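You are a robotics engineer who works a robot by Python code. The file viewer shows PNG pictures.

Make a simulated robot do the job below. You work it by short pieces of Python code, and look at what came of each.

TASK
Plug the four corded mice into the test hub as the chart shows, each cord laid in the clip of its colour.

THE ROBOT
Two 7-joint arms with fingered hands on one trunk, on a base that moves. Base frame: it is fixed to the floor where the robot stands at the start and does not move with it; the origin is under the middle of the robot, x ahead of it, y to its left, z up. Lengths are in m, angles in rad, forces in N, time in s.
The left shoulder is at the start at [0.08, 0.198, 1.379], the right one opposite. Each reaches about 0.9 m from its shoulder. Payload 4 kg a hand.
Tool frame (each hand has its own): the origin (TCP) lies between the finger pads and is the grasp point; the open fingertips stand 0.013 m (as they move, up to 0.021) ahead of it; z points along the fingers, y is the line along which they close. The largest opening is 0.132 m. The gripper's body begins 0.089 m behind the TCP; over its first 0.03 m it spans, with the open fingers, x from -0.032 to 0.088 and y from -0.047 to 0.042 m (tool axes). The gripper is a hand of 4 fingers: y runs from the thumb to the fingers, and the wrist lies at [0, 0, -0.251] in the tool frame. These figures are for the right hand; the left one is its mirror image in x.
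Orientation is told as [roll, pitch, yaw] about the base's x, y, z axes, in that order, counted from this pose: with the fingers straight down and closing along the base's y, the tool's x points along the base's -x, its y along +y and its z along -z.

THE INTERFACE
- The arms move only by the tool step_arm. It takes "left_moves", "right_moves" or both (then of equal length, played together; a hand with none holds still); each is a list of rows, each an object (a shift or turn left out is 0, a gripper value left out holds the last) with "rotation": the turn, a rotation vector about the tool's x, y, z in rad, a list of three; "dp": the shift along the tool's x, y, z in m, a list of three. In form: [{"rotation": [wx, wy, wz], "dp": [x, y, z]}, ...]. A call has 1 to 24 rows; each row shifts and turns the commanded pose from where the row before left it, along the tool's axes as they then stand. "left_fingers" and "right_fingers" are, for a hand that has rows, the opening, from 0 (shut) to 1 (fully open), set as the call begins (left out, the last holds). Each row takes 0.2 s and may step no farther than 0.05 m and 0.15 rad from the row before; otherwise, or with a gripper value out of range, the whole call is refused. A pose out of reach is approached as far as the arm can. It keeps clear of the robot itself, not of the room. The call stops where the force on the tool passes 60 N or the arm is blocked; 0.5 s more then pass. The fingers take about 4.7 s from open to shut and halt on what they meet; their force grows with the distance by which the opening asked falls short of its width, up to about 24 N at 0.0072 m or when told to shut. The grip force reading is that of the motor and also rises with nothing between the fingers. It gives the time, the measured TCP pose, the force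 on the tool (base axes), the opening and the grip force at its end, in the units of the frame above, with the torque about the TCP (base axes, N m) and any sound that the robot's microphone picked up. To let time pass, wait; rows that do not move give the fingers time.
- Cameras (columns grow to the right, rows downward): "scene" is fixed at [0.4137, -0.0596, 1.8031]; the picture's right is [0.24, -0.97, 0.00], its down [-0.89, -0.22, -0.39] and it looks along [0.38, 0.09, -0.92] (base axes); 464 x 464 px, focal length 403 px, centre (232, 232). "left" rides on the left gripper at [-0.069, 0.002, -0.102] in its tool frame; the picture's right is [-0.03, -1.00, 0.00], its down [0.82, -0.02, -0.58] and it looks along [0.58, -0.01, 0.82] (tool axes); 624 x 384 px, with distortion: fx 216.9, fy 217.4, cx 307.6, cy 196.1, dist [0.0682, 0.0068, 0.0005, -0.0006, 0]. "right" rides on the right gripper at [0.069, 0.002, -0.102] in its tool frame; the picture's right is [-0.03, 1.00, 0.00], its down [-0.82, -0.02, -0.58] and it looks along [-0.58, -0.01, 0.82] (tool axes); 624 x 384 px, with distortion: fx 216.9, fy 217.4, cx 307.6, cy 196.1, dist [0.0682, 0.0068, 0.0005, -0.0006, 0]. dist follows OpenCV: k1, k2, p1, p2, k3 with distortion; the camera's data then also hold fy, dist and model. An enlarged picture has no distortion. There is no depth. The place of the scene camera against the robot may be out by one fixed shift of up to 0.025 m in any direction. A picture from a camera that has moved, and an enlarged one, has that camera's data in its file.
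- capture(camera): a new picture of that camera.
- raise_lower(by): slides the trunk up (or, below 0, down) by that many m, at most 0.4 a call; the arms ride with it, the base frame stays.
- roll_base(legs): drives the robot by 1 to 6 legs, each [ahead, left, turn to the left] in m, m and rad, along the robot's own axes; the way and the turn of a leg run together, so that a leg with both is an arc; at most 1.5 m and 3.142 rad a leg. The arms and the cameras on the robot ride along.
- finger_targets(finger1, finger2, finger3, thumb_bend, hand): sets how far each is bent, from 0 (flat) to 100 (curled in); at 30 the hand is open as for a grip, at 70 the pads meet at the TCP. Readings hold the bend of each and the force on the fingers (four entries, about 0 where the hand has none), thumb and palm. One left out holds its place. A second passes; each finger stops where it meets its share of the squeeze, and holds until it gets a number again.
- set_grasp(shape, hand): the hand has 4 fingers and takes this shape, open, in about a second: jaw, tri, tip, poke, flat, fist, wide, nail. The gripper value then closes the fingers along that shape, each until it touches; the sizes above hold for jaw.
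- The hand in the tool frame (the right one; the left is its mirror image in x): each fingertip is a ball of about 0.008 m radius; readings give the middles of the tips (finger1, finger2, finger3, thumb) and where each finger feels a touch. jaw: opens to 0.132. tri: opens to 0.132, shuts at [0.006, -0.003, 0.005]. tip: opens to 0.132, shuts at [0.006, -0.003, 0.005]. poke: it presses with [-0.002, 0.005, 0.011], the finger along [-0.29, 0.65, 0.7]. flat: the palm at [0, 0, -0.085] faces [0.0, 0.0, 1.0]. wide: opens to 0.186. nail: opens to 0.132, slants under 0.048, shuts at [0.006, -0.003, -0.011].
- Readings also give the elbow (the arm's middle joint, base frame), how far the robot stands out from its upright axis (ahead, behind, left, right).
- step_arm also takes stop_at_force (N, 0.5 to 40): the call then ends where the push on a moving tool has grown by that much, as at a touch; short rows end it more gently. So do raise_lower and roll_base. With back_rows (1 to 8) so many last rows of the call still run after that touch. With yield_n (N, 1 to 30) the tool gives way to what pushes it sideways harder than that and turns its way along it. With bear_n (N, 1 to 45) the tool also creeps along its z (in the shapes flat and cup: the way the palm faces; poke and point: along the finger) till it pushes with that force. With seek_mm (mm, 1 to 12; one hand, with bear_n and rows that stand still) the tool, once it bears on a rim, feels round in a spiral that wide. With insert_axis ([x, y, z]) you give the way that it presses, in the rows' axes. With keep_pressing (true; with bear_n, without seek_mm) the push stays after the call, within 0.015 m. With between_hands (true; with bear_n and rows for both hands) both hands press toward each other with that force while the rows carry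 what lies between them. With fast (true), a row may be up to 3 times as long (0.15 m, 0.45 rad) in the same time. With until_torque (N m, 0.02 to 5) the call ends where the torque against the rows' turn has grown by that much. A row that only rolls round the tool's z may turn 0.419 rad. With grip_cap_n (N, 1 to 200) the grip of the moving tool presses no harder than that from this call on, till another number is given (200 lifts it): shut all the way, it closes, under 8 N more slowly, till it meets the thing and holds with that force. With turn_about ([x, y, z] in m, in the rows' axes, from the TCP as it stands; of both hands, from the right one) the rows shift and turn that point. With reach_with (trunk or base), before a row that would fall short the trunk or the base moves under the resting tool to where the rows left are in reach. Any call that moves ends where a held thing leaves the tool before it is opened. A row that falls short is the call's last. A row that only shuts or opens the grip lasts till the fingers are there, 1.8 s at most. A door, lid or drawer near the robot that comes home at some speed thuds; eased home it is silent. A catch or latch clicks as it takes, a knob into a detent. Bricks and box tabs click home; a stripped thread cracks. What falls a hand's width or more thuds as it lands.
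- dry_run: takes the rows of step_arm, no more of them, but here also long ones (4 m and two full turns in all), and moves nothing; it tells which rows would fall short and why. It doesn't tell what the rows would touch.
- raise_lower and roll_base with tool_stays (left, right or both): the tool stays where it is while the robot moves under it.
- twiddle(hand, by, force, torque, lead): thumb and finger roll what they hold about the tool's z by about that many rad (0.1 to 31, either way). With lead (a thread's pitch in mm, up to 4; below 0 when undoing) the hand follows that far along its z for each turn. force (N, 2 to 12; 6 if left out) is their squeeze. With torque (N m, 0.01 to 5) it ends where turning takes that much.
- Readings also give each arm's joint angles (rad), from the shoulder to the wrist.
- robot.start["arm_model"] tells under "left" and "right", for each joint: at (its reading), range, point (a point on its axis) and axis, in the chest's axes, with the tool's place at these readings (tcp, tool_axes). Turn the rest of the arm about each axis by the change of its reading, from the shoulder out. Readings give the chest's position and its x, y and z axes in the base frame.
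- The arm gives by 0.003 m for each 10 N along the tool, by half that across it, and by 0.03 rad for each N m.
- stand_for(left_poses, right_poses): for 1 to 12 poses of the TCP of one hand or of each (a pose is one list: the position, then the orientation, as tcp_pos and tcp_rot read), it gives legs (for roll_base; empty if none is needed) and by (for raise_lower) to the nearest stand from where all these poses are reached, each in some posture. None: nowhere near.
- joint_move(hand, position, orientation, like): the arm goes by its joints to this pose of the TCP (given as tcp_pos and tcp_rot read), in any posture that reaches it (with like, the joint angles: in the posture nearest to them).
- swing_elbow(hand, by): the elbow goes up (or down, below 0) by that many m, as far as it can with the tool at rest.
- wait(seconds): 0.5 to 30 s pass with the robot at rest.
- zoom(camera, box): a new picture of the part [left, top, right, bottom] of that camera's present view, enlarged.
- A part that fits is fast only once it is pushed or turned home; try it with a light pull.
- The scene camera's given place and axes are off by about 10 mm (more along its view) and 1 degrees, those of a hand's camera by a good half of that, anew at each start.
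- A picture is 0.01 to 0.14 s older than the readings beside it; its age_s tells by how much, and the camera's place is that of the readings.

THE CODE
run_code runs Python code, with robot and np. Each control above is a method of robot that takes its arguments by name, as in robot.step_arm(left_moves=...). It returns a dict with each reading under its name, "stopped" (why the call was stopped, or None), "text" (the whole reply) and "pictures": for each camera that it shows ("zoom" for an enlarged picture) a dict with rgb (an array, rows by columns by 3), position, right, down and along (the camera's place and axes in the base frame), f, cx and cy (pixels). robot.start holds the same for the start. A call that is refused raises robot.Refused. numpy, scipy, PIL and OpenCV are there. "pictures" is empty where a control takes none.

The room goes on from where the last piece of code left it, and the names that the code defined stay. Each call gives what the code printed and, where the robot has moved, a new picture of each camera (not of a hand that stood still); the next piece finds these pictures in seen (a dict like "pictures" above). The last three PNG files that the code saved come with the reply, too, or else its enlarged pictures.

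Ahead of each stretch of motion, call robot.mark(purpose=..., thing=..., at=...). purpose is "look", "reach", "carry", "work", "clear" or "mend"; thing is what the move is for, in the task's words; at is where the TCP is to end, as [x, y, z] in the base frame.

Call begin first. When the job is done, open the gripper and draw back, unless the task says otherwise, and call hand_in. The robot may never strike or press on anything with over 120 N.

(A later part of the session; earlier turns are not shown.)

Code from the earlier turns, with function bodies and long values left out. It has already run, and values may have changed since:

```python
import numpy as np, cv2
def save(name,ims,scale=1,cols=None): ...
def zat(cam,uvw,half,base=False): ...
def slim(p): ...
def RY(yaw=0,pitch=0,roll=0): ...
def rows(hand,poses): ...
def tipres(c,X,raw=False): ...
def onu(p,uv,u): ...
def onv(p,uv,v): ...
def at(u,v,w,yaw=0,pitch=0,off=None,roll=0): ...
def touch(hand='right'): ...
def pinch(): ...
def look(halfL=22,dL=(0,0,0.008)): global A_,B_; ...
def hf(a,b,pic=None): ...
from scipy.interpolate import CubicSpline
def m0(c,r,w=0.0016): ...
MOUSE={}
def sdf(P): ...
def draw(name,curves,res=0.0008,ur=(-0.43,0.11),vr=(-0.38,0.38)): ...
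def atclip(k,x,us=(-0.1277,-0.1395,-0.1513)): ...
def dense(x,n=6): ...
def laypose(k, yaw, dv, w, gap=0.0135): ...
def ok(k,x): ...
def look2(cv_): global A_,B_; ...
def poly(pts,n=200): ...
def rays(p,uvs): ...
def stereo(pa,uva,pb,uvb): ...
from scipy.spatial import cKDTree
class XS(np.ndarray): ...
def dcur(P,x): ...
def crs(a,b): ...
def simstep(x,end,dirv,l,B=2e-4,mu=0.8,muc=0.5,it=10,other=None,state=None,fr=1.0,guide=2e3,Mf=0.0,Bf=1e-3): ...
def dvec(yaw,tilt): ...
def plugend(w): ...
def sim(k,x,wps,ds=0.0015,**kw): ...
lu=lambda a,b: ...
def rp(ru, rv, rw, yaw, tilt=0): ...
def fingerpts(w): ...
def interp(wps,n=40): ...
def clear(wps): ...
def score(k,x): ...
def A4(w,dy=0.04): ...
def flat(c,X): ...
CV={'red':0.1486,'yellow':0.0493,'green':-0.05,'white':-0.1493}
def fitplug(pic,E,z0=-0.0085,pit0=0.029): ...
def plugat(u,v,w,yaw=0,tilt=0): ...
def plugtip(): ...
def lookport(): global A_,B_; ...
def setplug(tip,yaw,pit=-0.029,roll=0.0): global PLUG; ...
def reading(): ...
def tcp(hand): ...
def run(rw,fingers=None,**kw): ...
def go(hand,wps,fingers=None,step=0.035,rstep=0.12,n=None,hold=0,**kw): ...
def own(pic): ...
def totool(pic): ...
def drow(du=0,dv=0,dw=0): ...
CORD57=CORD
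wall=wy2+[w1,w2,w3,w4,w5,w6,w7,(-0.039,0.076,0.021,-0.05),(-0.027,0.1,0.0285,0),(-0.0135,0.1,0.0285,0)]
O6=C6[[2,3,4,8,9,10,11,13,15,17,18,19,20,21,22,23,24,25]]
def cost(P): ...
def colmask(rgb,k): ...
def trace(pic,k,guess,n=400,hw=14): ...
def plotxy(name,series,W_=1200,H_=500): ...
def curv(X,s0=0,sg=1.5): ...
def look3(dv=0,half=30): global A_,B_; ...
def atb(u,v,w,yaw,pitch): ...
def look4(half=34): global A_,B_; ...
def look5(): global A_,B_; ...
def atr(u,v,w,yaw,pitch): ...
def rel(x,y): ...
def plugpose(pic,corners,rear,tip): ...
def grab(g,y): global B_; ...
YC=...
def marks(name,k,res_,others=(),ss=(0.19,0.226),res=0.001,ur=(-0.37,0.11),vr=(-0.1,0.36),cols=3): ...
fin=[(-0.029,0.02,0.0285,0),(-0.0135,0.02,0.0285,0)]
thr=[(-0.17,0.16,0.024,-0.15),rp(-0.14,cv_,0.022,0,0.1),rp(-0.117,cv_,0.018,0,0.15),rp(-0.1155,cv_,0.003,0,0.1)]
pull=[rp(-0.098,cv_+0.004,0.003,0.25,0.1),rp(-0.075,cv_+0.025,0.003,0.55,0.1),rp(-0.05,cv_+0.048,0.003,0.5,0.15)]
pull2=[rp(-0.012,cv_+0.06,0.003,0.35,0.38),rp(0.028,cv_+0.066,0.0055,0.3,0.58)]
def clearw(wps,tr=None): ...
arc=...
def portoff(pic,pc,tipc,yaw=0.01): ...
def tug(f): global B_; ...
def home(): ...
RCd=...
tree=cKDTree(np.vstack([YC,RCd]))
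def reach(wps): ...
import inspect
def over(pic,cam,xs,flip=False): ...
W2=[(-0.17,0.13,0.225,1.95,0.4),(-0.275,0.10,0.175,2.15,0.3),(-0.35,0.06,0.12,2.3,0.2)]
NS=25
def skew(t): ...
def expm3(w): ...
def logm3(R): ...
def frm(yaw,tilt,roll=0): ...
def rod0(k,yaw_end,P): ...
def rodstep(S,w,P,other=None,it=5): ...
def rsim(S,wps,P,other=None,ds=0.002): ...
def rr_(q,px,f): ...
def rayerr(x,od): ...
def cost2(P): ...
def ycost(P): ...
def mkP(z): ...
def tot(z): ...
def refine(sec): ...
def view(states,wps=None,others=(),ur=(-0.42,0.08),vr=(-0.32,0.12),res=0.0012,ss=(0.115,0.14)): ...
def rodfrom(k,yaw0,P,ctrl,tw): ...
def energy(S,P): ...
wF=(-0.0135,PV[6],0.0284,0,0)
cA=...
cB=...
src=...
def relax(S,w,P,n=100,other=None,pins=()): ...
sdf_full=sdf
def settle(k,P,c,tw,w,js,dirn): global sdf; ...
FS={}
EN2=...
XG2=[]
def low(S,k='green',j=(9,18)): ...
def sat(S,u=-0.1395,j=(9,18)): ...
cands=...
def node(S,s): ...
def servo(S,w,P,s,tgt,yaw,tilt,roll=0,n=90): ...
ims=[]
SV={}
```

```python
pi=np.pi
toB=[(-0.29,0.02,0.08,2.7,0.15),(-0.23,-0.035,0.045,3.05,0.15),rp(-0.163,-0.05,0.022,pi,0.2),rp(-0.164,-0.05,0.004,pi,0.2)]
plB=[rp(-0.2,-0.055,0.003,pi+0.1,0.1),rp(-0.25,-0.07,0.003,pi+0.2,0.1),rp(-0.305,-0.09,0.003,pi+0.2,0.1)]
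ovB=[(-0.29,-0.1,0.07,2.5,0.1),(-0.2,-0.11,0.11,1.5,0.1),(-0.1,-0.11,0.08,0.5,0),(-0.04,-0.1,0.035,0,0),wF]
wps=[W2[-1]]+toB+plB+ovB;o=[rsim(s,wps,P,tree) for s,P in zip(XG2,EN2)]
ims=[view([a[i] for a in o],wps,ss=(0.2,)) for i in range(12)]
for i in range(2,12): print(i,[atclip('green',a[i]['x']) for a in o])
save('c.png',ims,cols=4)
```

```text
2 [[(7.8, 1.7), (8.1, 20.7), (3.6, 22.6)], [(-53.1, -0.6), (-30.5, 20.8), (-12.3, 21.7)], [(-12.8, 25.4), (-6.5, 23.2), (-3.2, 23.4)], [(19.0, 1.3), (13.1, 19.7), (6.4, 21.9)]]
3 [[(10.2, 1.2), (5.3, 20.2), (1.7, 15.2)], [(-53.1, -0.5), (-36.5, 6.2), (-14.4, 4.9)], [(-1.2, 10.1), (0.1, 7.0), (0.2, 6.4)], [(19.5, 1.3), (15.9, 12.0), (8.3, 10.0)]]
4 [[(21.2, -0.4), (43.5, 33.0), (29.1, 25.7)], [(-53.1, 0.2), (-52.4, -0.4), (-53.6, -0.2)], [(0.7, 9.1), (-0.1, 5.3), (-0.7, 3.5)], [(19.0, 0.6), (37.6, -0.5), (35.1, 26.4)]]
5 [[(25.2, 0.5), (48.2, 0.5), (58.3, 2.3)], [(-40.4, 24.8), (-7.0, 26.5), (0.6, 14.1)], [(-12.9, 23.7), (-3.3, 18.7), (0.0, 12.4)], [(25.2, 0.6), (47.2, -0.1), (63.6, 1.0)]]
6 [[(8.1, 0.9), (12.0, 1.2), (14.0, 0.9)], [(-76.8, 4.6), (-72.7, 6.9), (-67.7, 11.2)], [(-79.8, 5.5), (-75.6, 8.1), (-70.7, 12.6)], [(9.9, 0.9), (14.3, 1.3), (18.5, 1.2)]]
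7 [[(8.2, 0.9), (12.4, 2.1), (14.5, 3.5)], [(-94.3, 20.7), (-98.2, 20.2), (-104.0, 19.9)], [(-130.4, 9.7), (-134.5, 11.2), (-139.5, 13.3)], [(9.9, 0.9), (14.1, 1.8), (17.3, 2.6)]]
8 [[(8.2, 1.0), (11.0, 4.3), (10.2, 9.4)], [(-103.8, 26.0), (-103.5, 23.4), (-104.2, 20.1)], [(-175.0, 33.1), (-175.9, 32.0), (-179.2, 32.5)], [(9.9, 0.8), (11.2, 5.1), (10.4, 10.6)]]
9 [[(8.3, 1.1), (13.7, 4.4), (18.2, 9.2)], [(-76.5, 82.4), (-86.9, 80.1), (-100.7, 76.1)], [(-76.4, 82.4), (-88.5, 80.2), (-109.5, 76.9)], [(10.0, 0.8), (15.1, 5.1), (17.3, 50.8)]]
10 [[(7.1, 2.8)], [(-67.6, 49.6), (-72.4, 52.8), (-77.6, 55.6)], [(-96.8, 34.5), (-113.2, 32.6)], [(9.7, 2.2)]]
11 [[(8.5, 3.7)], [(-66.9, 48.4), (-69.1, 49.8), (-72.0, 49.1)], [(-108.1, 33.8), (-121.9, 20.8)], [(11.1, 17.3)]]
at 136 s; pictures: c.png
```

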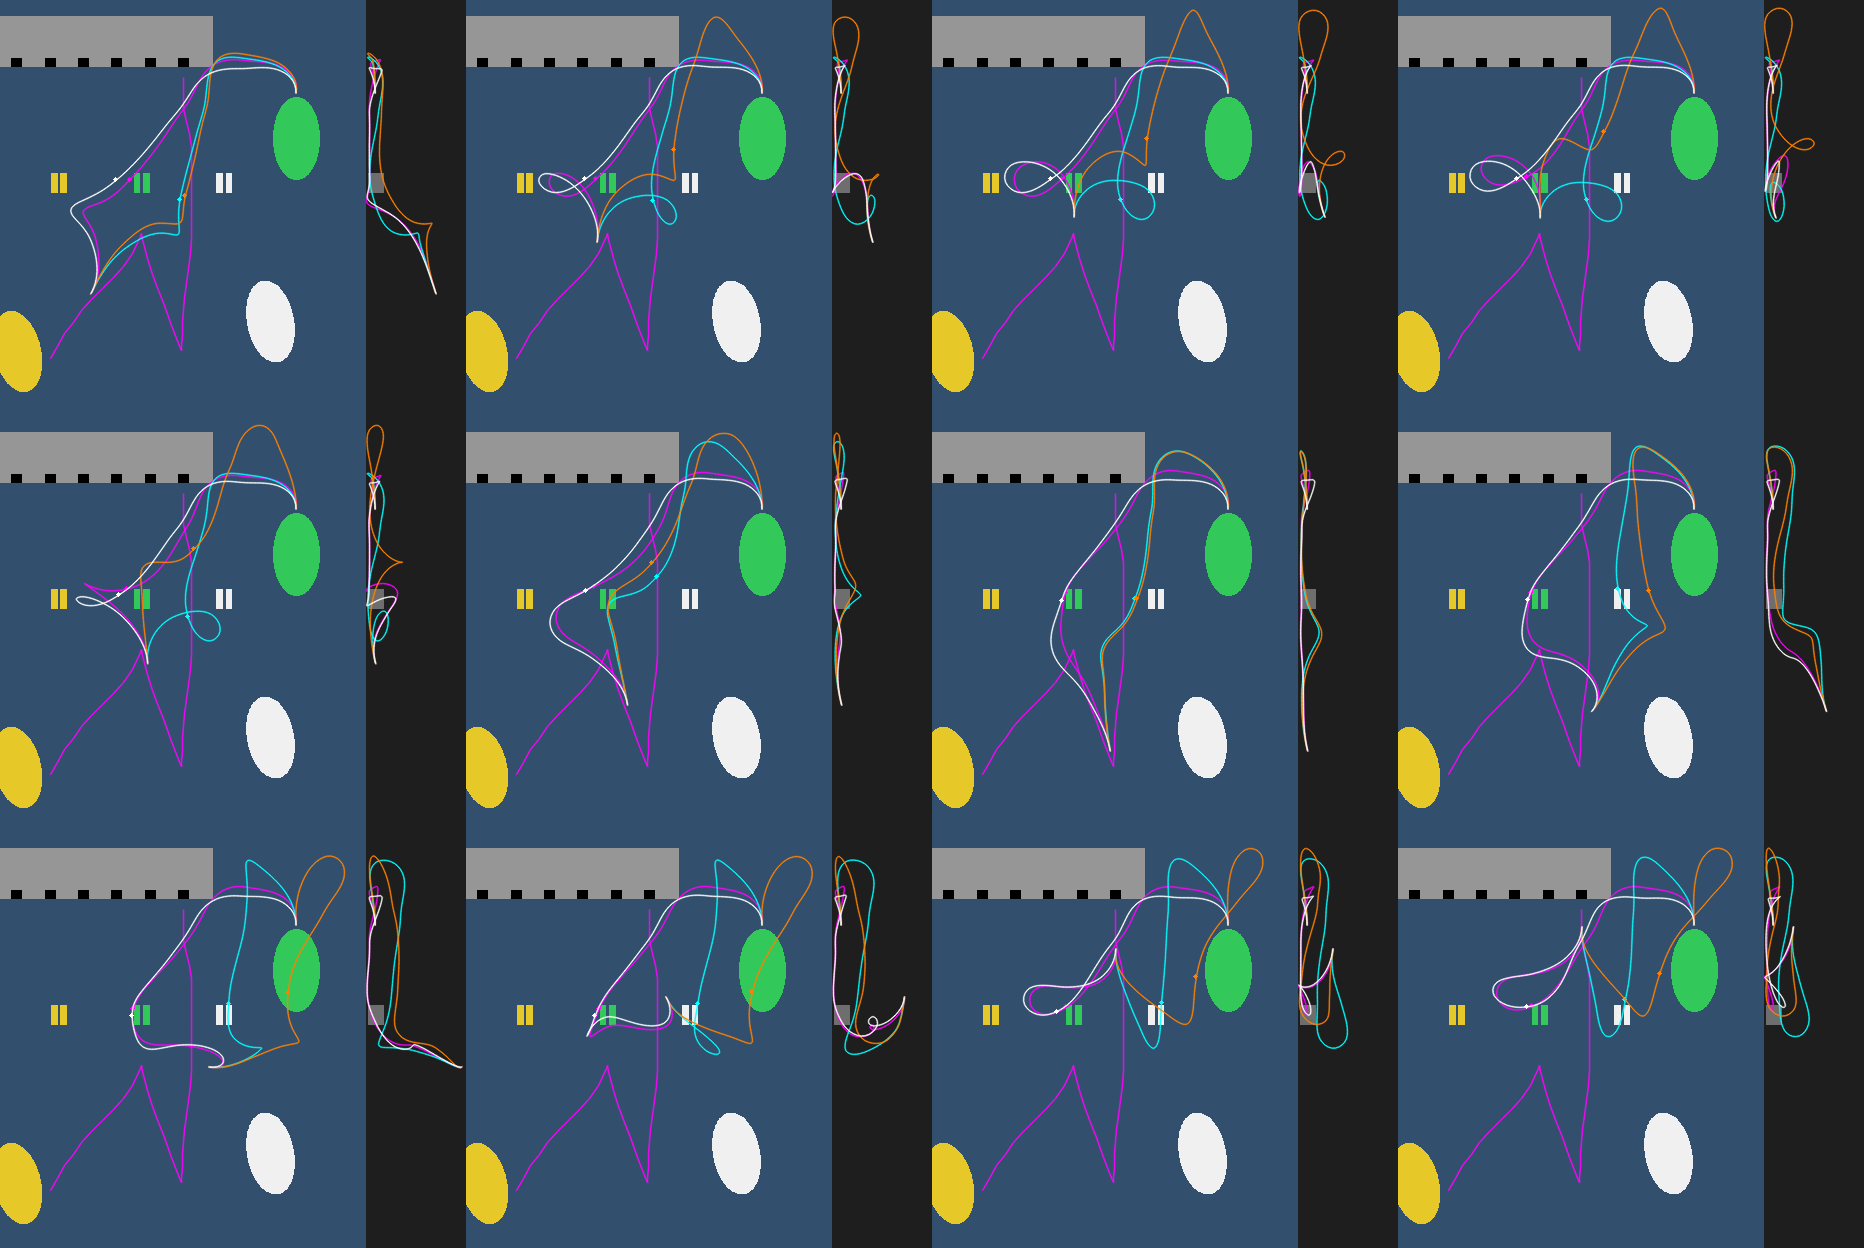

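```python
def align(S,w,P,tgt,n=60,u=-0.132):
    w=np.array((tuple(w)+(0,0))[:6],float)
    for i in range(n):
        c=atclip('green',S['x'][9:19],(u,))
        if c: w[1:3]+=np.clip(0.15*(np.array(tgt)-np.array(c[0]))/1000,-0.0015,0.0015)
        S=rodstep(S,w,P)
    return S,w
ims=[];AL={}
for nm,c in {'a':[(-0.29,0.08,0.14,1.5,0.4),(-0.2,0.09,0.14,0.7,0.6)],'b':[(-0.28,0.08,0.15,1.4,0.4),(-0.16,0.08,0.14,0.4,0.6)],'c':[(-0.29,0.08,0.14,1.3,0.1),(-0.2,0.07,0.14,0.2,0.0)],'d':[(-0.3,0.05,0.16,1.9,0.4),(-0.24,0.04,0.17,1.5,0.6)]}.items():
    wps=[W2[-1]]+c;o=[align(rsim(s,wps,P)[-1],c[-1],P,(0,24)) for s,P in zip(XG2,EN2)];AL[nm]=o
    for S,w in o: print(nm,w.round(3),low(S),sat(S))
    ims.append(view([a[0] for a in o],wps,ss=(0.2,)))
    oo=[rsim(S,[w,w+[-0.01,-0.035,-0.02,0,0,0],(-0.2,-0.05,0.1,w[3]*0.8,0.4),(-0.16,-0.11,0.06,0.2,0.1),(-0.08,-0.11,0.035,0,0),wF],P) for (S,w),P in zip(o,EN2)]
    for i in(0,1,2,4): print('  ',i,[(low(a[i]),sat(a[i])) for a in oo])
    for i in(1,2,4): ims.append(view([a[i] for a in oo],None,ss=(0.2,)))
save('c.png',ims,cols=4)
```

```text
a [-0.2    0.113  0.12   0.7    0.6    0.   ] [(-2.8, 23.6), (4.4, 25.7), (11.3, 28.4)] 0.213
a [-0.2    0.106  0.127  0.7    0.6    0.   ] [(-3.0, 23.8), (4.8, 25.1), (12.1, 26.6)] 0.212
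a [-0.2    0.113  0.114  0.7    0.6    0.   ] [(-3.0, 23.7), (4.6, 25.5), (11.3, 27.5)] 0.21
a [-0.2    0.113  0.128  0.7    0.6    0.   ] [(-2.7, 23.5), (4.3, 25.5), (10.8, 28.3)] 0.218
   0 [([(-9.3, 21.0), (-4.6, 19.9), (-0.8, 18.4)], np.float64(0.215)), ([(-8.3, 21.0), (-2.2, 18.9), (2.9, 16.3)], np.float64(0.214)), ([(-26.4, 4.6), (-20.3, 3.4), (-14.7, 2.9)], np.float64(0.221)), ([(-9.5, 21.2), (-4.6, 20.1), (-1.3, 18.7)], np.float64(0.221))]
   1 [([(-13.9, 23.0), (-8.1, 21.4), (-3.7, 19.2)], np.float64(0.215)), ([(-9.7, 20.8), (-3.7, 19.4), (1.0, 17.3)], np.float64(0.214)), ([(-70.3, 13.0), (-66.4, 11.0), (-62.6, 8.3)], np.float64(0.208)), ([(-12.1, 22.4), (-6.3, 21.0), (-3.3, 18.6)], np.float64(0.221))]
   2 [([(-53.3, 6.6), (-45.8, 5.2), (-37.9, 4.2)], np.float64(0.216)), ([(-14.4, 21.5), (-6.2, 20.1), (1.2, 18.0)], np.float64(0.213)), ([(-85.0, 13.0), (-79.9, 11.1), (-74.4, 9.0)], np.float64(0.21)), ([(-55.4, 7.7), (-48.0, 6.0), (-40.3, 4.7)], np.float64(0.225))]
   4 [([(-37.0, -0.0), (-35.6, 2.1), (-37.7, 7.1)], np.float64(0.169)), ([(-22.0, 0.4), (-21.3, 2.1), (-26.5, 7.0)], np.float64(0.166)), ([(-69.3, 0.1), (-65.4, 0.6), (-62.6, 5.3)], np.float64(0.179)), ([(-38.5, -0.1), (-37.8, 1.4), (-41.7, 5.7)], np.float64(0.168))]
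b [-0.16   0.089  0.141  0.4    0.6    0.   ] [(-2.8, 23.6), (4.7, 25.0), (11.2, 26.5)] 0.208
b [-0.16   0.08   0.148  0.4    0.6    0.   ] [(-3.1, 23.7), (5.4, 24.6), (13.1, 25.2)] 0.208
b [-0.16   0.087  0.136  0.4    0.6    0.   ] [(-2.9, 23.7), (5.0, 24.6), (11.3, 25.1)] 0.204
b [-0.16   0.083  0.147  0.4    0.6    0.   ] [(-2.6, 23.6), (4.1, 25.0), (10.1, 26.6)] 0.21
   0 [([(-8.7, 21.3), (-3.2, 19.1), (1.6, 16.4)], np.float64(0.211)), ([(-6.1, 24.4), (1.6, 22.8), (8.5, 20.0)], np.float64(0.21)), ([(-9.8, 22.2), (-3.8, 19.5), (1.0, 15.6)], np.float64(0.207)), ([(-6.9, 20.7), (-1.9, 18.1), (2.4, 15.3)], np.float64(0.211))]
   1 [([(-10.4, 21.7), (-4.6, 19.6), (0.3, 16.7)], np.float64(0.211)), ([(-24.0, 13.8), (-12.0, 12.6), (0.3, 10.4)], np.float64(0.209)), ([(-15.5, 23.0), (-8.4, 21.0), (-1.8, 17.2)], np.float64(0.206)), ([(-14.6, 23.6), (-8.2, 21.4), (-2.7, 18.6)], np.float64(0.214))]
   2 [([(-11.9, 21.6), (-4.7, 19.6), (1.7, 16.8)], np.float64(0.211)), ([(-24.1, 13.8), (-12.0, 12.6), (0.3, 10.5)], np.float64(0.209)), ([(-18.8, 21.9), (-10.0, 20.8), (-1.1, 18.2)], np.float64(0.206)), ([(-17.7, 23.2), (-9.6, 21.3), (-2.2, 18.7)], np.float64(0.214))]
   4 [([(-20.6, 0.5), (-18.5, 1.8), (-26.4, 8.5)], np.float64(0.161)), ([(-25.7, 12.5), (-13.5, 11.7), (1.4, 12.0)], np.float64(0.21)), ([(-24.1, 0.3), (-22.1, 1.8), (-28.6, 8.4)], np.float64(0.163)), ([(-29.7, 0.1), (-28.7, 1.1), (-35.0, 5.7)], np.float64(0.165))]
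c [-0.2    0.125  0.077  0.2    0.     0.   ] [(-3.9, 24.9), (5.1, 27.6), (14.2, 30.9)] 0.229
c [-0.2    0.12   0.086  0.2    0.     0.   ] [(-3.7, 24.4), (5.0, 26.3), (13.5, 28.6)] 0.226
c [-0.2    0.122  0.071  0.2    0.     0.   ] [(-3.9, 25.0), (5.1, 27.5), (14.1, 30.7)] 0.224
c [-0.2    0.128  0.089  0.2    0.     0.   ] [(-3.9, 24.9), (4.6, 27.4), (13.1, 30.3)] 0.236
   0 [([(-31.0, 7.4), (-24.9, 7.0), (-18.9, 6.9)], np.float64(0.247)), ([(-16.2, 21.1), (-9.7, 20.7), (-3.6, 20.1)], np.float64(0.233)), ([(-30.6, 7.5), (-24.4, 6.9), (-18.2, 6.8)], np.float64(0.241)), ([(-29.3, 9.6), (-23.4, 9.1), (-17.6, 8.7)], np.float64(0.254))]
   1 [([(-67.0, 13.1), (-64.4, 11.4), (-61.9, 9.7)], np.float64(0.231)), ([(-54.4, 10.5), (-47.5, 9.2), (-40.4, 8.1)], np.float64(0.234)), ([(-70.7, 13.9), (-67.2, 12.1), (-63.6, 10.3)], np.float64(0.23)), ([(-63.6, 16.9), (-60.6, 15.2), (-57.5, 13.5)], np.float64(0.245))]
   2 [([(-88.7, 14.3), (-85.5, 12.5), (-82.2, 10.8)], np.float64(0.231)), ([(-58.9, 5.6), (-52.0, 4.1), (-44.8, 3.0)], np.float64(0.234)), ([(-86.2, 10.9), (-82.0, 9.2), (-77.6, 7.7)], np.float64(0.232)), ([(-81.0, 12.6), (-77.5, 10.6), (-73.8, 8.7)], np.float64(0.249))]
   4 [([(-71.4, 0.1), (-67.7, 0.7), (-65.1, 5.6)], np.float64(0.179)), ([(-39.5, 0.4), (-37.3, 2.1), (-36.9, 5.4)], np.float64(0.174)), ([(-67.5, 0.1), (-63.6, 0.8), (-60.9, 5.4)], np.float64(0.178)), ([(-58.0, 0.1), (-56.2, 1.8), (-55.9, 4.9)], np.float64(0.173))]
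d [-0.24   0.119  0.104  1.5    0.6    0.   ] [(-4.7, 26.3), (3.3, 31.2), (10.2, 38.0)] 0.204
d [-0.24   0.115  0.111  1.5    0.6    0.   ] [(-4.2, 26.1), (3.2, 28.8), (9.1, 31.8)] 0.206
d [-0.24   0.118  0.093  1.5    0.6    0.   ] [(-4.7, 26.9), (3.5, 30.3), (9.6, 35.1)] 0.2
d [-0.24   0.053  0.177  1.5    0.6    0.   ] [(-30.9, 25.7), (-23.5, 30.2), (-14.9, 34.9)] 0.224
   0 [([(-32.7, 1.8), (-28.0, 2.2), (-23.7, 3.8)], np.float64(0.221)), ([(-11.3, 21.5), (-6.7, 20.5), (-3.0, 19.1)], np.float64(0.21)), ([(-31.1, 1.6), (-26.1, 1.7), (-21.4, 2.3)], np.float64(0.215)), ([(-50.1, 10.0), (-46.1, 12.0), (-41.4, 14.1)], np.float64(0.234))]
   1 [([(-86.7, 7.3), (-85.7, 5.5), (-86.2, 2.6)], np.float64(0.2)), ([(-13.3, 22.1), (-8.0, 20.9), (-3.7, 19.0)], np.float64(0.21)), ([(-88.0, 6.8), (-87.4, 3.9), (-87.5, 0.8)], np.float64(0.191)), ([(-62.4, 1.7), (-60.5, 1.8), (-58.0, 2.0)], np.float64(0.236))]
   2 [([(-88.8, 10.8), (-88.1, 8.5), (-89.0, 4.6)], np.float64(0.2)), ([(-21.8, 21.9), (-12.8, 21.1), (-3.9, 19.4)], np.float64(0.211)), ([(-88.9, 11.5), (-88.5, 8.0), (-88.6, 3.8)], np.float64(0.192)), ([(-70.2, 15.0), (-66.1, 19.6), (-59.9, 24.3)], np.float64(0.231))]
   4 [([(-85.1, 0.1), (-81.6, 0.5), (-78.2, 5.3)], np.float64(0.179)), ([(-23.8, 0.3), (-23.2, 2.1), (-27.6, 6.8)], np.float64(0.167)), ([(-87.3, 0.0), (-83.7, 0.3), (-79.8, 4.9)], np.float64(0.179)), ([(-82.2, 39.0), (-73.7, 43.7), (-60.9, 44.2)], np.float64(0.218))]
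at 136 s; pictures: c.png
```

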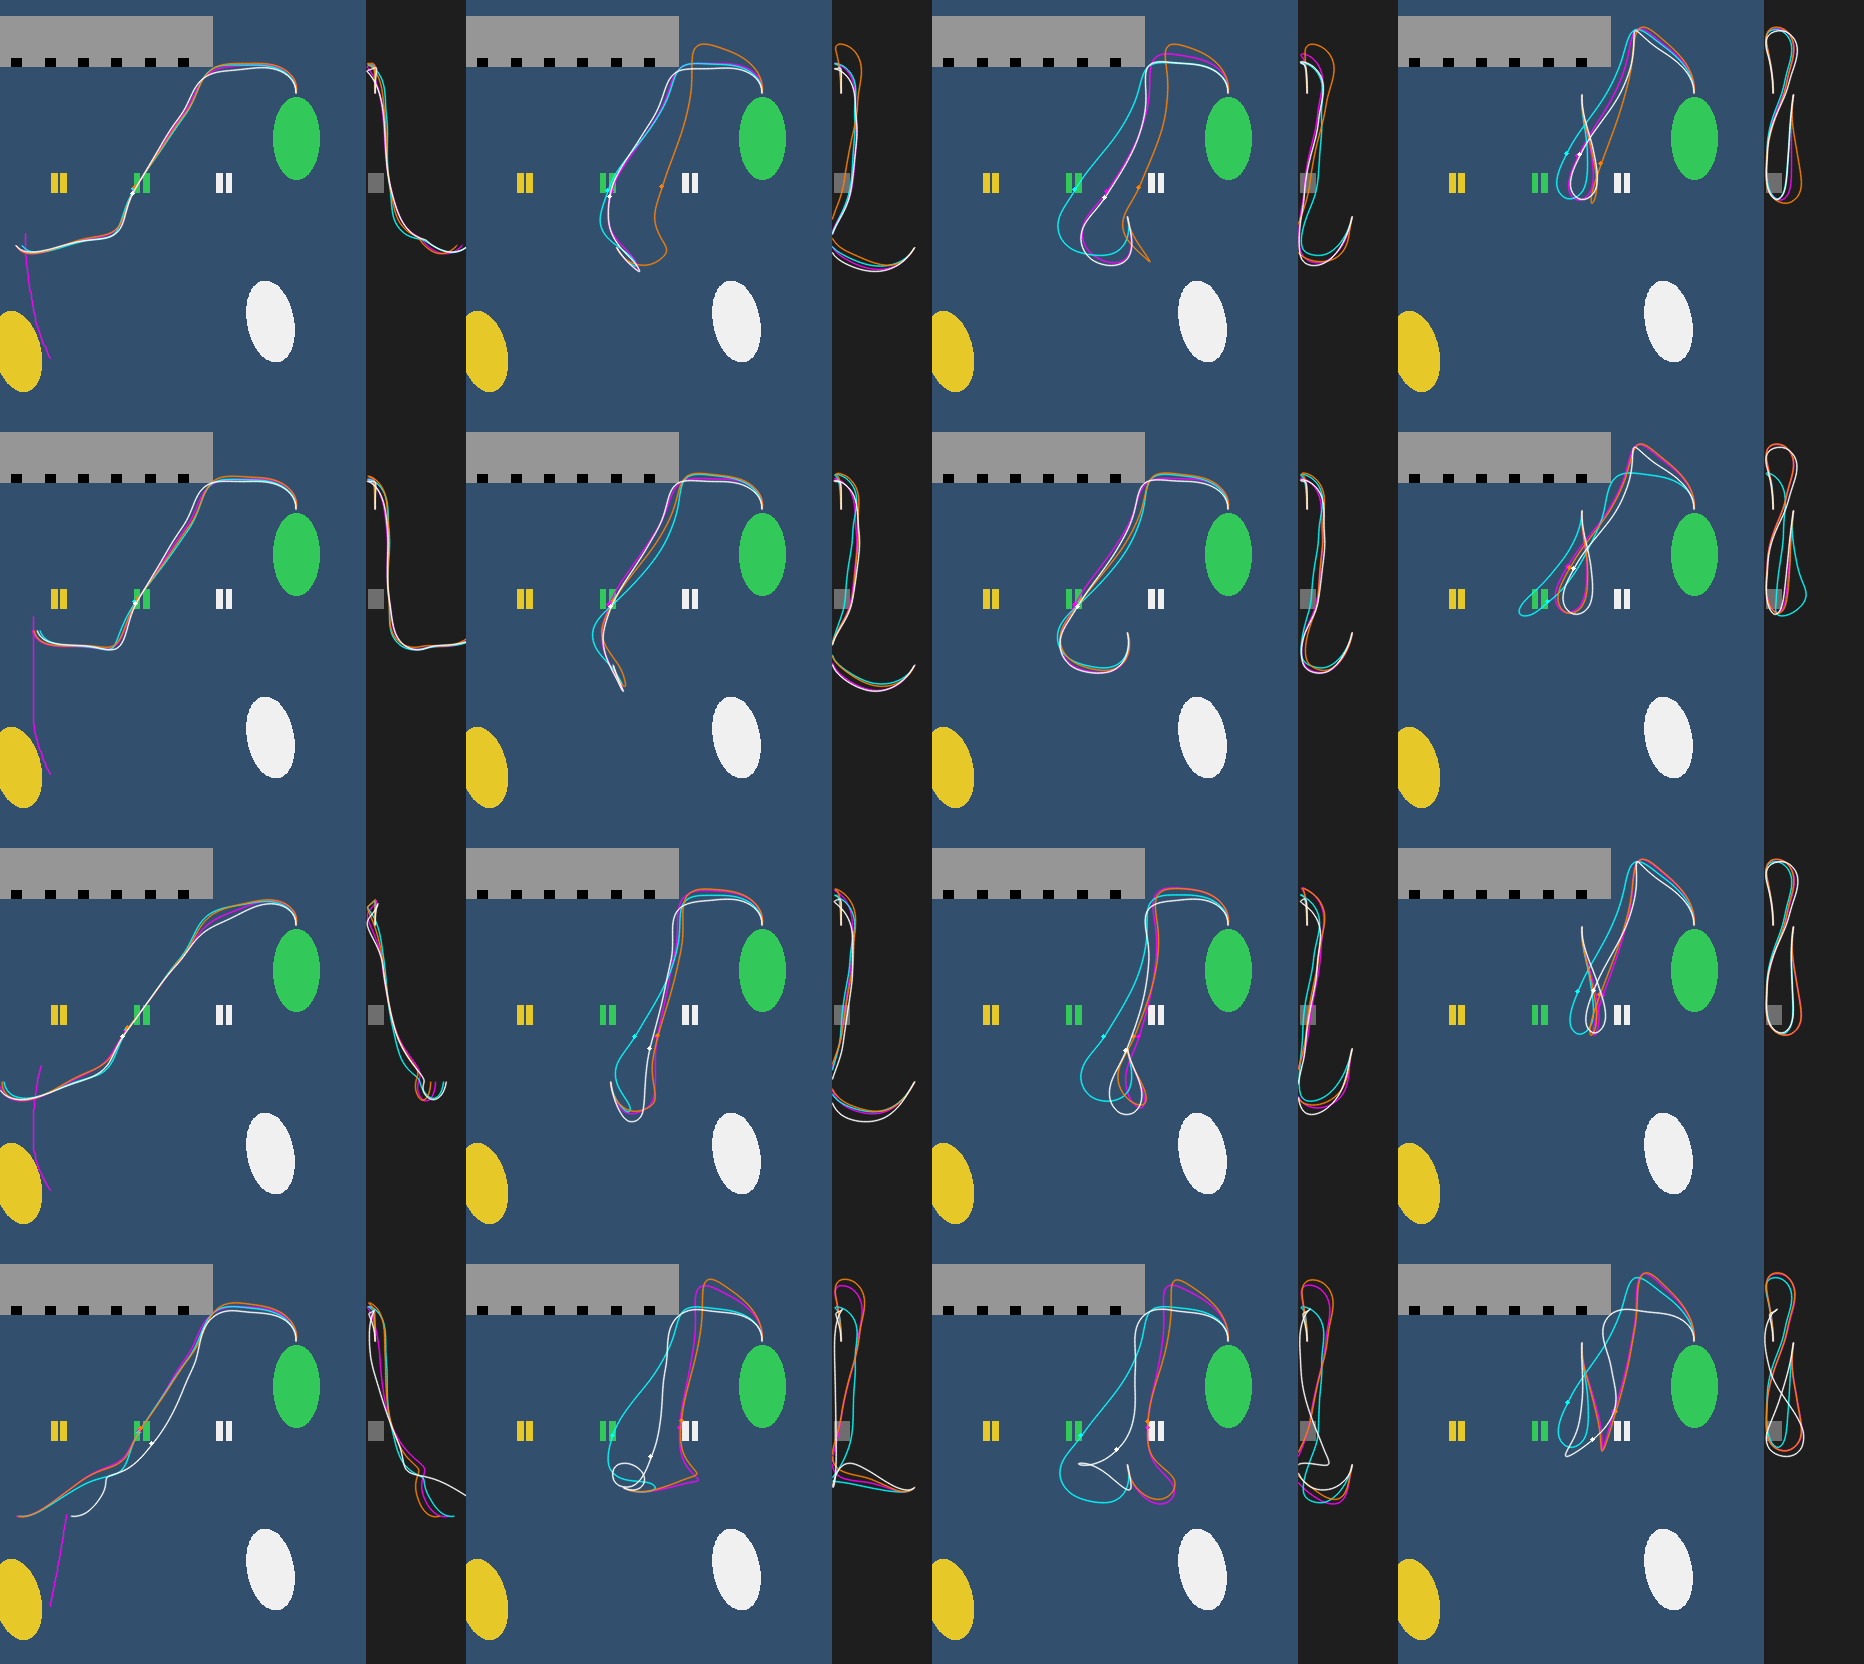

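```python
def sdf_noclip(P):
    d=np.full(len(P),1.0);w=P[:,2]
    for c,y in MOUSE.values():
        e=P[:,:2]-c;x=e@[np.cos(y),np.sin(y)];z=e@[-np.sin(y),np.cos(y)]
        d=np.minimum(d,np.sqrt(np.maximum(np.abs(x)-0.02,0)**2+z**2+np.maximum(w-0.007,0)**2)-0.028)
    q=np.stack([-P[:,0],np.abs(P[:,1])-0.135,w-0.06],1);return np.minimum(d,np.linalg.norm(np.maximum(q,0),axis=1)+np.minimum(q.max(1),0))
def pts3(S,s):
    return CubicSpline(np.arange(NS+1),S['x'])((0.5-s+np.array([-0.012,0,0.012]))/0.02)
def moveto(S,w0,w1,P,n=25): return relax(rsim(S,[w0,w1],P,ds=0.003)[-1],w1,P,n)
def solvepose(S,w,P,s,hh,wref,iters=5,reg=np.array([0.01,0.01,0.01,0.0008,0.0015,0.003])):
    global sdf
    sdf=sdf_noclip;P=dict(P,mu=0.05,muc=0.05,Mf=1e-7);w=np.array((tuple(w)+(0,0))[:6],float)
    def rs_(S):
        p=pts3(S,s);return np.r_[0.5*(p[1,0]+0.1395),p[:,1]+0.05,0.5*(p[1,2]-hh),0.2*(p[0,2]-p[2,2])]
    try:
        S=relax(S,w,P,40)
        for it in range(iters):
            r0=rs_(S);dl=np.array([0.003]*3+[0.05]*3);J=np.array([(rs_(moveto(S,w,w+dl*np.eye(6)[i],P,18))-r0)/dl[i] for i in range(6)]).T
            d=-np.linalg.solve(J.T@J+np.diag(reg**2*1.5),J.T@r0+reg**2*(w-wref));d*=min(1,0.04/np.abs(d[:3]).max(),0.35/np.abs(d[3:]).max());S=moveto(S,w,w+d,P,35);w=w+d
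    finally: sdf=sdf_full
    return S,w
P=EN2[0];S,w=AL['b'][0];sdf=sdf_noclip
w1=np.array([-0.08,-0.02,0.12,0,0.3,0]);S1=moveto(S,w,w1,P);sdf=sdf_full
o=[];SP={}
for s_ in(0.17,0.18,0.19):
    S,w=solvepose(S1,w1,P,s_,0.022,w1,iters=7);SP[s_]=(S,w);o.append(S);print(s_,w.round(3),low(S),sat(S))
save('c.png',[view(o,None,ur=(-0.25,0.08),vr=(-0.3,0.06),res=0.0005,ss=(0.18,))])
```

```text
0.17 [-0.08   0.055  0.163  0.532  0.522  0.195] [(3.9, 38.4), (8.6, 44.3)] 0.16
0.18 [-0.138  0.093  0.156  1.074  0.782  0.093] [(2.4, 34.2), (8.0, 39.6), (12.9, 47.7)] 0.174
0.19 [-0.179  0.118  0.097  1.153  0.531  0.045] [(-7.4, 2.3), (-0.0, 3.8), (6.2, 5.8)] 0.207
at 136 s; pictures: c.png
```

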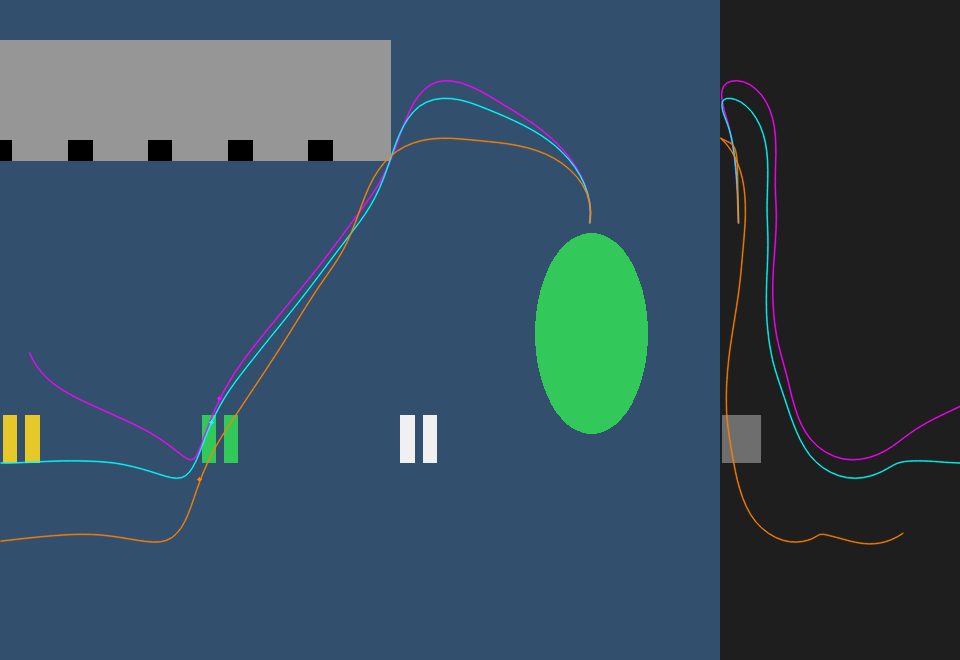

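```python
def align3(S,w,P,s,tgt,n=70):
    w=np.array((tuple(w)+(0,0))[:6],float)
    for i in range(n):
        w[:3]+=np.clip(0.13*(np.array(tgt)-node(S,s)[0]),-0.002,0.002);S=rodstep(S,w,P)
    return S,w
def ghost(f,*a,**k):
    global sdf
    sdf=sdf_noclip
    try: return f(*a,**k)
    finally: sdf=sdf_full
ims=[];AL={}
for nm,(y,t,s_) in {'a':(1.0,0.7,0.18),'b':(0.5,0.5,0.18),'c':(1.0,0.7,0.17),'d':(1.5,0.7,0.175),'e':(0.5,0.9,0.17),'f':(1.0,0.2,0.17)}.items():
    c=[(-0.27,0.09,0.16,(2.3+y)/2,0.4),(-0.13,0.08,0.16,y,t)];wps=[W2[-1]]+c
    o=[ghost(align3,ghost(rsim,s,wps,P)[-1],c[-1],P,s_,(-0.128,-0.052,0.024)) for s,P in zip(XG2,EN2)];AL[nm]=o
    for S,w in o: print(nm,w.round(3),low(S),np.round(node(S,s_)[1:]))
    ims.append(view([a[0] for a in o],None,ur=(-0.25,0.08),ss=(s_,)))
save('c.png',ims,cols=3)
```

```text
a [-0.03  -0.039  0.136  1.     0.7    0.   ] [(5.6, 26.5)] [70. -2.]
a [-0.117  0.046  0.159  1.     0.7    0.   ] [(-8.4, 31.8), (-6.9, 42.8)] [160.   4.]
a [-0.162  0.091  0.122  1.     0.7    0.   ] [(-3.1, 29.8), (1.0, 33.3), (8.3, 43.4)] [160.   8.]
a [-0.035 -0.057  0.132  1.     0.7    0.   ] [(12.6, 30.1)] [66.  1.]
b [-0.034 -0.014  0.143  0.5    0.5    0.   ] [(-7.3, 24.2), (-9.0, 42.9)] [159.  17.]
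b [-0.068  0.006  0.155  0.5    0.5    0.   ] [(-11.6, 29.8)] [156.   2.]
b [-0.113  0.058  0.141  0.5    0.5    0.   ] [(-4.5, 27.7), (-0.5, 29.7), (3.9, 39.1)] [159.   1.]
b [-0.018 -0.021  0.133  0.5    0.5    0.   ] [] [145.  -2.]
c [-0.033 -0.044  0.135  1.     0.7    0.   ] [(6.3, 26.5)] [59. -8.]
c [-0.12   0.055  0.151  1.     0.7    0.   ] [(-8.6, 40.1)] [163.  10.]
c [-0.142  0.083  0.128  1.     0.7    0.   ] [(-3.0, 27.0), (2.0, 33.8)] [162.  12.]
c [-0.039 -0.059  0.132  1.     0.7    0.   ] [(16.0, 29.8), (-2.1, 31.6)] [56. -6.]
d [-0.056 -0.036  0.144  1.5    0.7    0.   ] [(4.1, 26.1)] [65.  1.]
d [-0.018 -0.011  0.07   1.5    0.7    0.   ] [(-1.7, 35.6)] [195.  74.]
d [-0.181  0.102  0.103  1.5    0.7    0.   ] [(-1.7, 27.7), (4.0, 34.4)] [160.  18.]
d [-0.059 -0.046  0.147  1.5    0.7    0.   ] [(8.5, 28.2)] [65.  4.]
e [-0.033 -0.03   0.152  0.5    0.9    0.   ] [] [163.  15.]
e [-0.054 -0.029  0.166  0.5    0.9    0.   ] [(-2.1, 23.8), (-2.7, 36.6)] [165.  28.]
e [-0.13   0.045  0.158  0.5    0.9    0.   ] [(-4.0, 25.9), (0.2, 30.2)] [161.   5.]
e [-0.04  -0.018  0.159  0.5    0.9    0.   ] [] [150.   7.]
f [-0.019 -0.022  0.109  1.     0.2    0.   ] [(5.2, 25.3)] [ 60. -14.]
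f [-0.041  0.025  0.119  1.     0.2    0.   ] [(-0.7, 22.9), (0.2, 36.5)] [167.  36.]
f [-0.1    0.085  0.107  1.     0.2    0.   ] [(-3.7, 27.3), (1.1, 39.3)] [163.  18.]
f [-0.021 -0.045  0.107  1.     0.2    0.   ] [(4.9, 25.9), (-24.0, 29.5)] [ 53. -15.]
at 136 s; pictures: c.png
```

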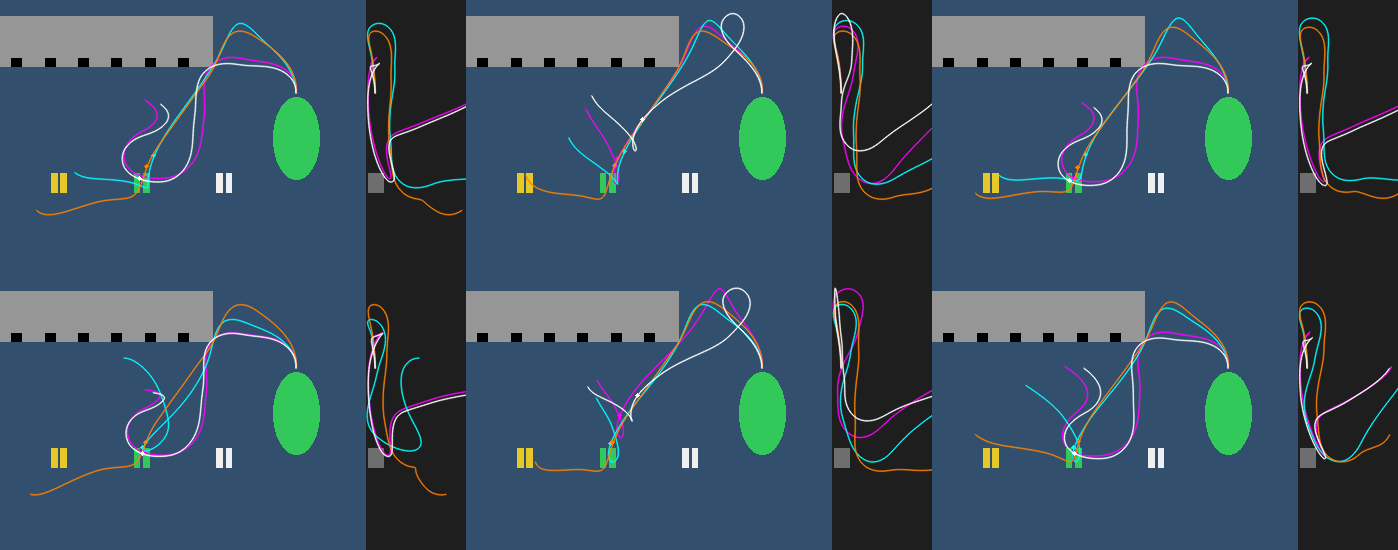

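```python
def start_of(k):
    c=CORD57[k];d=c[-1]-c[-4];y=np.arctan2(d[1],d[0]);p=c[-1]+0.0195*dvec(y,0);return (p[0],p[1],0,y)
r0_=start_of('red');print(r0_)
rw=[r0_,(r0_[0],r0_[1],0.02,r0_[3])]+thr+pull+pull2+arc+fin
ims=[];o=[];oy=[]
for m in(0.1,0.3,0.6,1.0):
    P=dict(EN2[0],muc=m);a=rsim(rod0('red',r0_[3],P),rw,P);S=relax(a[-1],rw[-1],P,50,cKDTree(YC));o.append(S)
    print(m,[atclip('red',a[i]['x'][10:]) for i in(4,7,9,-1)],dcur(RCd,S['x']))
ims.append(view(o,rw,others=[('red',RCd,2)],ur=(-0.38,0.1),vr=(-0.03,0.34),res=0.0007,ss=(0.19,)))
yc=YC if np.linalg.norm(YC[0]-CORD57['yellow'][0])<np.linalg.norm(YC[-1]-CORD57['yellow'][0]) else YC[::-1];print(yc[[0,-1]],np.linalg.norm(np.diff(yc,axis=0),axis=1).sum())
for m in(0.1,0.3,0.6,1.0):
    P=dict(EN2[0],muc=m);a=rsim(rod0('yellow',wall[0][3],P),wall,P);oy.append(a[-1]);print(m,[atclip('yellow',a[i]['x'][12:]) for i in(3,9,10,12,-1)],dcur(O6,a[-1]['x']))
ims.append(view(oy,wall,others=[('yellow',YC,1),('yellow',O6,2)],ur=(-0.38,0.1),vr=(-0.03,0.34),res=0.0007))
save('c.png',ims)
```

```text
(np.float64(-0.20019441020331857), np.float64(0.14898311526537175), 0, np.float64(-0.41081630840221334))
0.1 [[(0.8, 4.2), (0.4, 3.5), (-1.6, 3.0)], [(2.1, 1.3), (-1.2, 1.2), (-1.1, 1.2)], [(-1.5, 1.3), (0.2, 1.3), (3.2, 1.3)], [(-2.1, 1.8), (-0.1, 2.2), (2.3, 2.9)]] 0.016916151099403854
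0.3 [[(0.8, 5.1), (0.4, 5.1), (-1.6, 4.9)], [(2.5, 1.8), (-1.2, 1.5), (-1.1, 1.4)], [(-0.2, 1.4), (0.2, 1.3), (2.6, 1.3)], [(-1.4, 1.1), (-0.2, 1.3), (1.7, 2.1)]] 0.014268915383121687
0.6 [[(0.7, 9.7), (0.1, 13.1), (-2.2, 16.2)], [(3.0, 2.7), (-1.1, 2.3), (-1.2, 2.0)], [(-1.0, 1.3), (0.0, 1.4), (1.6, 1.4)], [(-1.1, 2.7), (-0.0, 3.4), (1.7, 4.5)]] 0.013786929573761623
1.0 [[(0.4, 10.4), (-0.5, 14.2), (-3.0, 17.5)], [(-44.5, 1.2), (-45.7, 1.2), (-42.8, 1.2)], [(-11.2, 1.3), (-10.5, 1.3), (-8.3, 1.2)], [(35.8, 1.2), (24.6, 1.1), (8.3, 1.3)]] 0.041140496010093584
[[-0.289   0.111   0.008 ]
 [ 0.      0.1     0.0326]] 0.5595667142603893
0.1 [[(-6.4, 22.0), (-15.1, 19.4), (-27.4, 15.8)], [(-10.4, 6.5), (-16.8, 3.7), (-26.4, 1.8)], [(-10.0, 2.1), (-16.1, 0.9), (-25.4, 0.4)], [(-29.8, 2.0), (-44.3, 1.5), (-62.9, 1.3)], [(-56.5, 1.3), (-53.0, 1.2), (-46.7, 1.2)]] 0.013460316826674604
0.3 [[(-6.4, 22.0), (-15.1, 19.4), (-27.4, 15.8)], [(-10.4, 6.5), (-16.7, 3.8), (-26.1, 1.9)], [(-10.0, 2.2), (-16.0, 1.0), (-25.2, 0.5)], [(-29.9, 2.0), (-44.3, 1.5), (-62.9, 1.3)], [(-56.5, 1.3), (-53.0, 1.2), (-46.7, 1.2)]] 0.013458117026537686
0.6 [[(-6.4, 22.0), (-15.1, 19.4), (-27.4, 15.8)], [(-8.2, 18.8), (-12.6, 20.7), (-20.6, 21.2)], [(-8.4, 17.9), (-13.9, 22.7), (-23.4, 25.8)], [(-30.1, 2.0), (-44.8, 1.5), (-63.5, 1.3)], [(-56.6, 1.3), (-53.1, 1.2), (-46.9, 1.2)]] 0.01336493402325825
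1.0 [[(-6.4, 22.0), (-15.1, 19.4), (-27.4, 15.8)], [(-8.1, 18.9), (-12.1, 20.5), (-20.0, 20.9)], [(-8.2, 17.7), (-13.1, 22.0), (-21.9, 24.8)], [(-30.2, 2.0), (-44.9, 1.5), (-63.7, 1.3)], [(-56.6, 1.3), (-53.1, 1.2), (-46.9, 1.2)]] 0.013363495017280139
at 136 s; pictures: c.png
```

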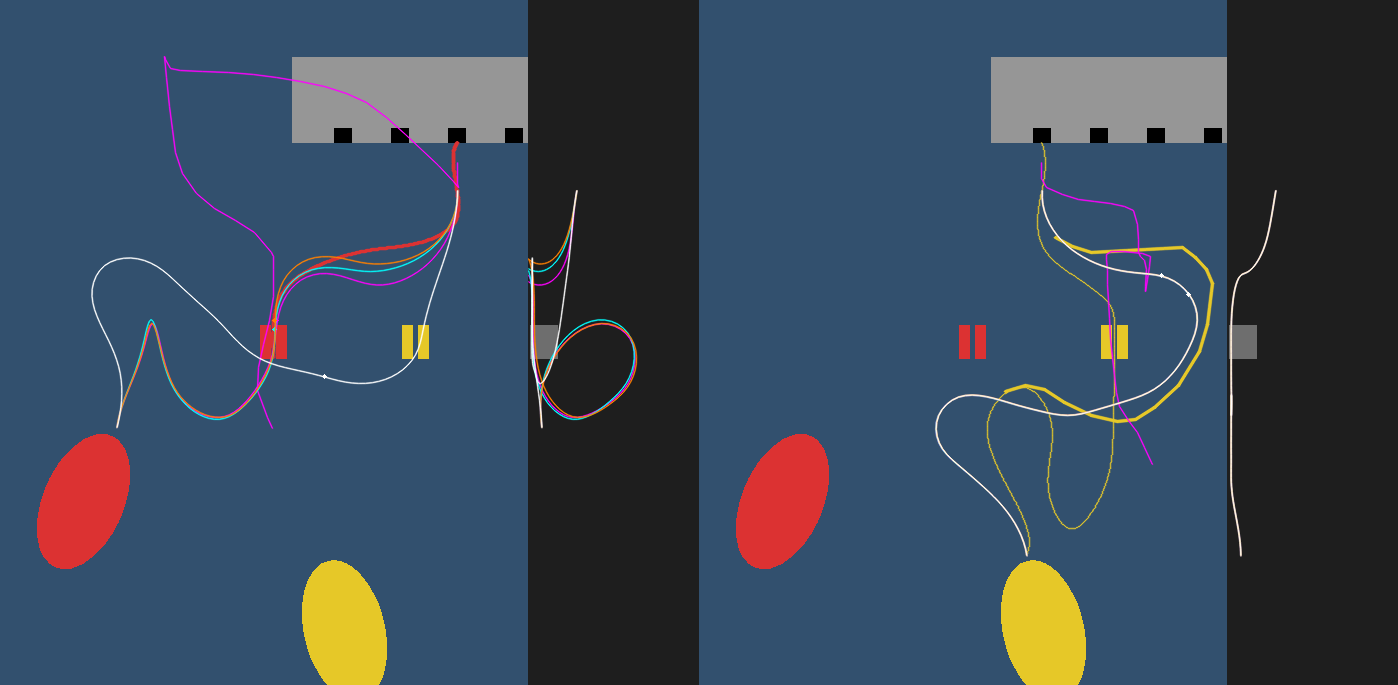

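```python
Lq=zat('left',[-0.19,0.13,0.0],110)
save('a.png',[over(Lq,'left',[YC,RCd],True)])
```

```text
at 136 s; pictures: a.png
```

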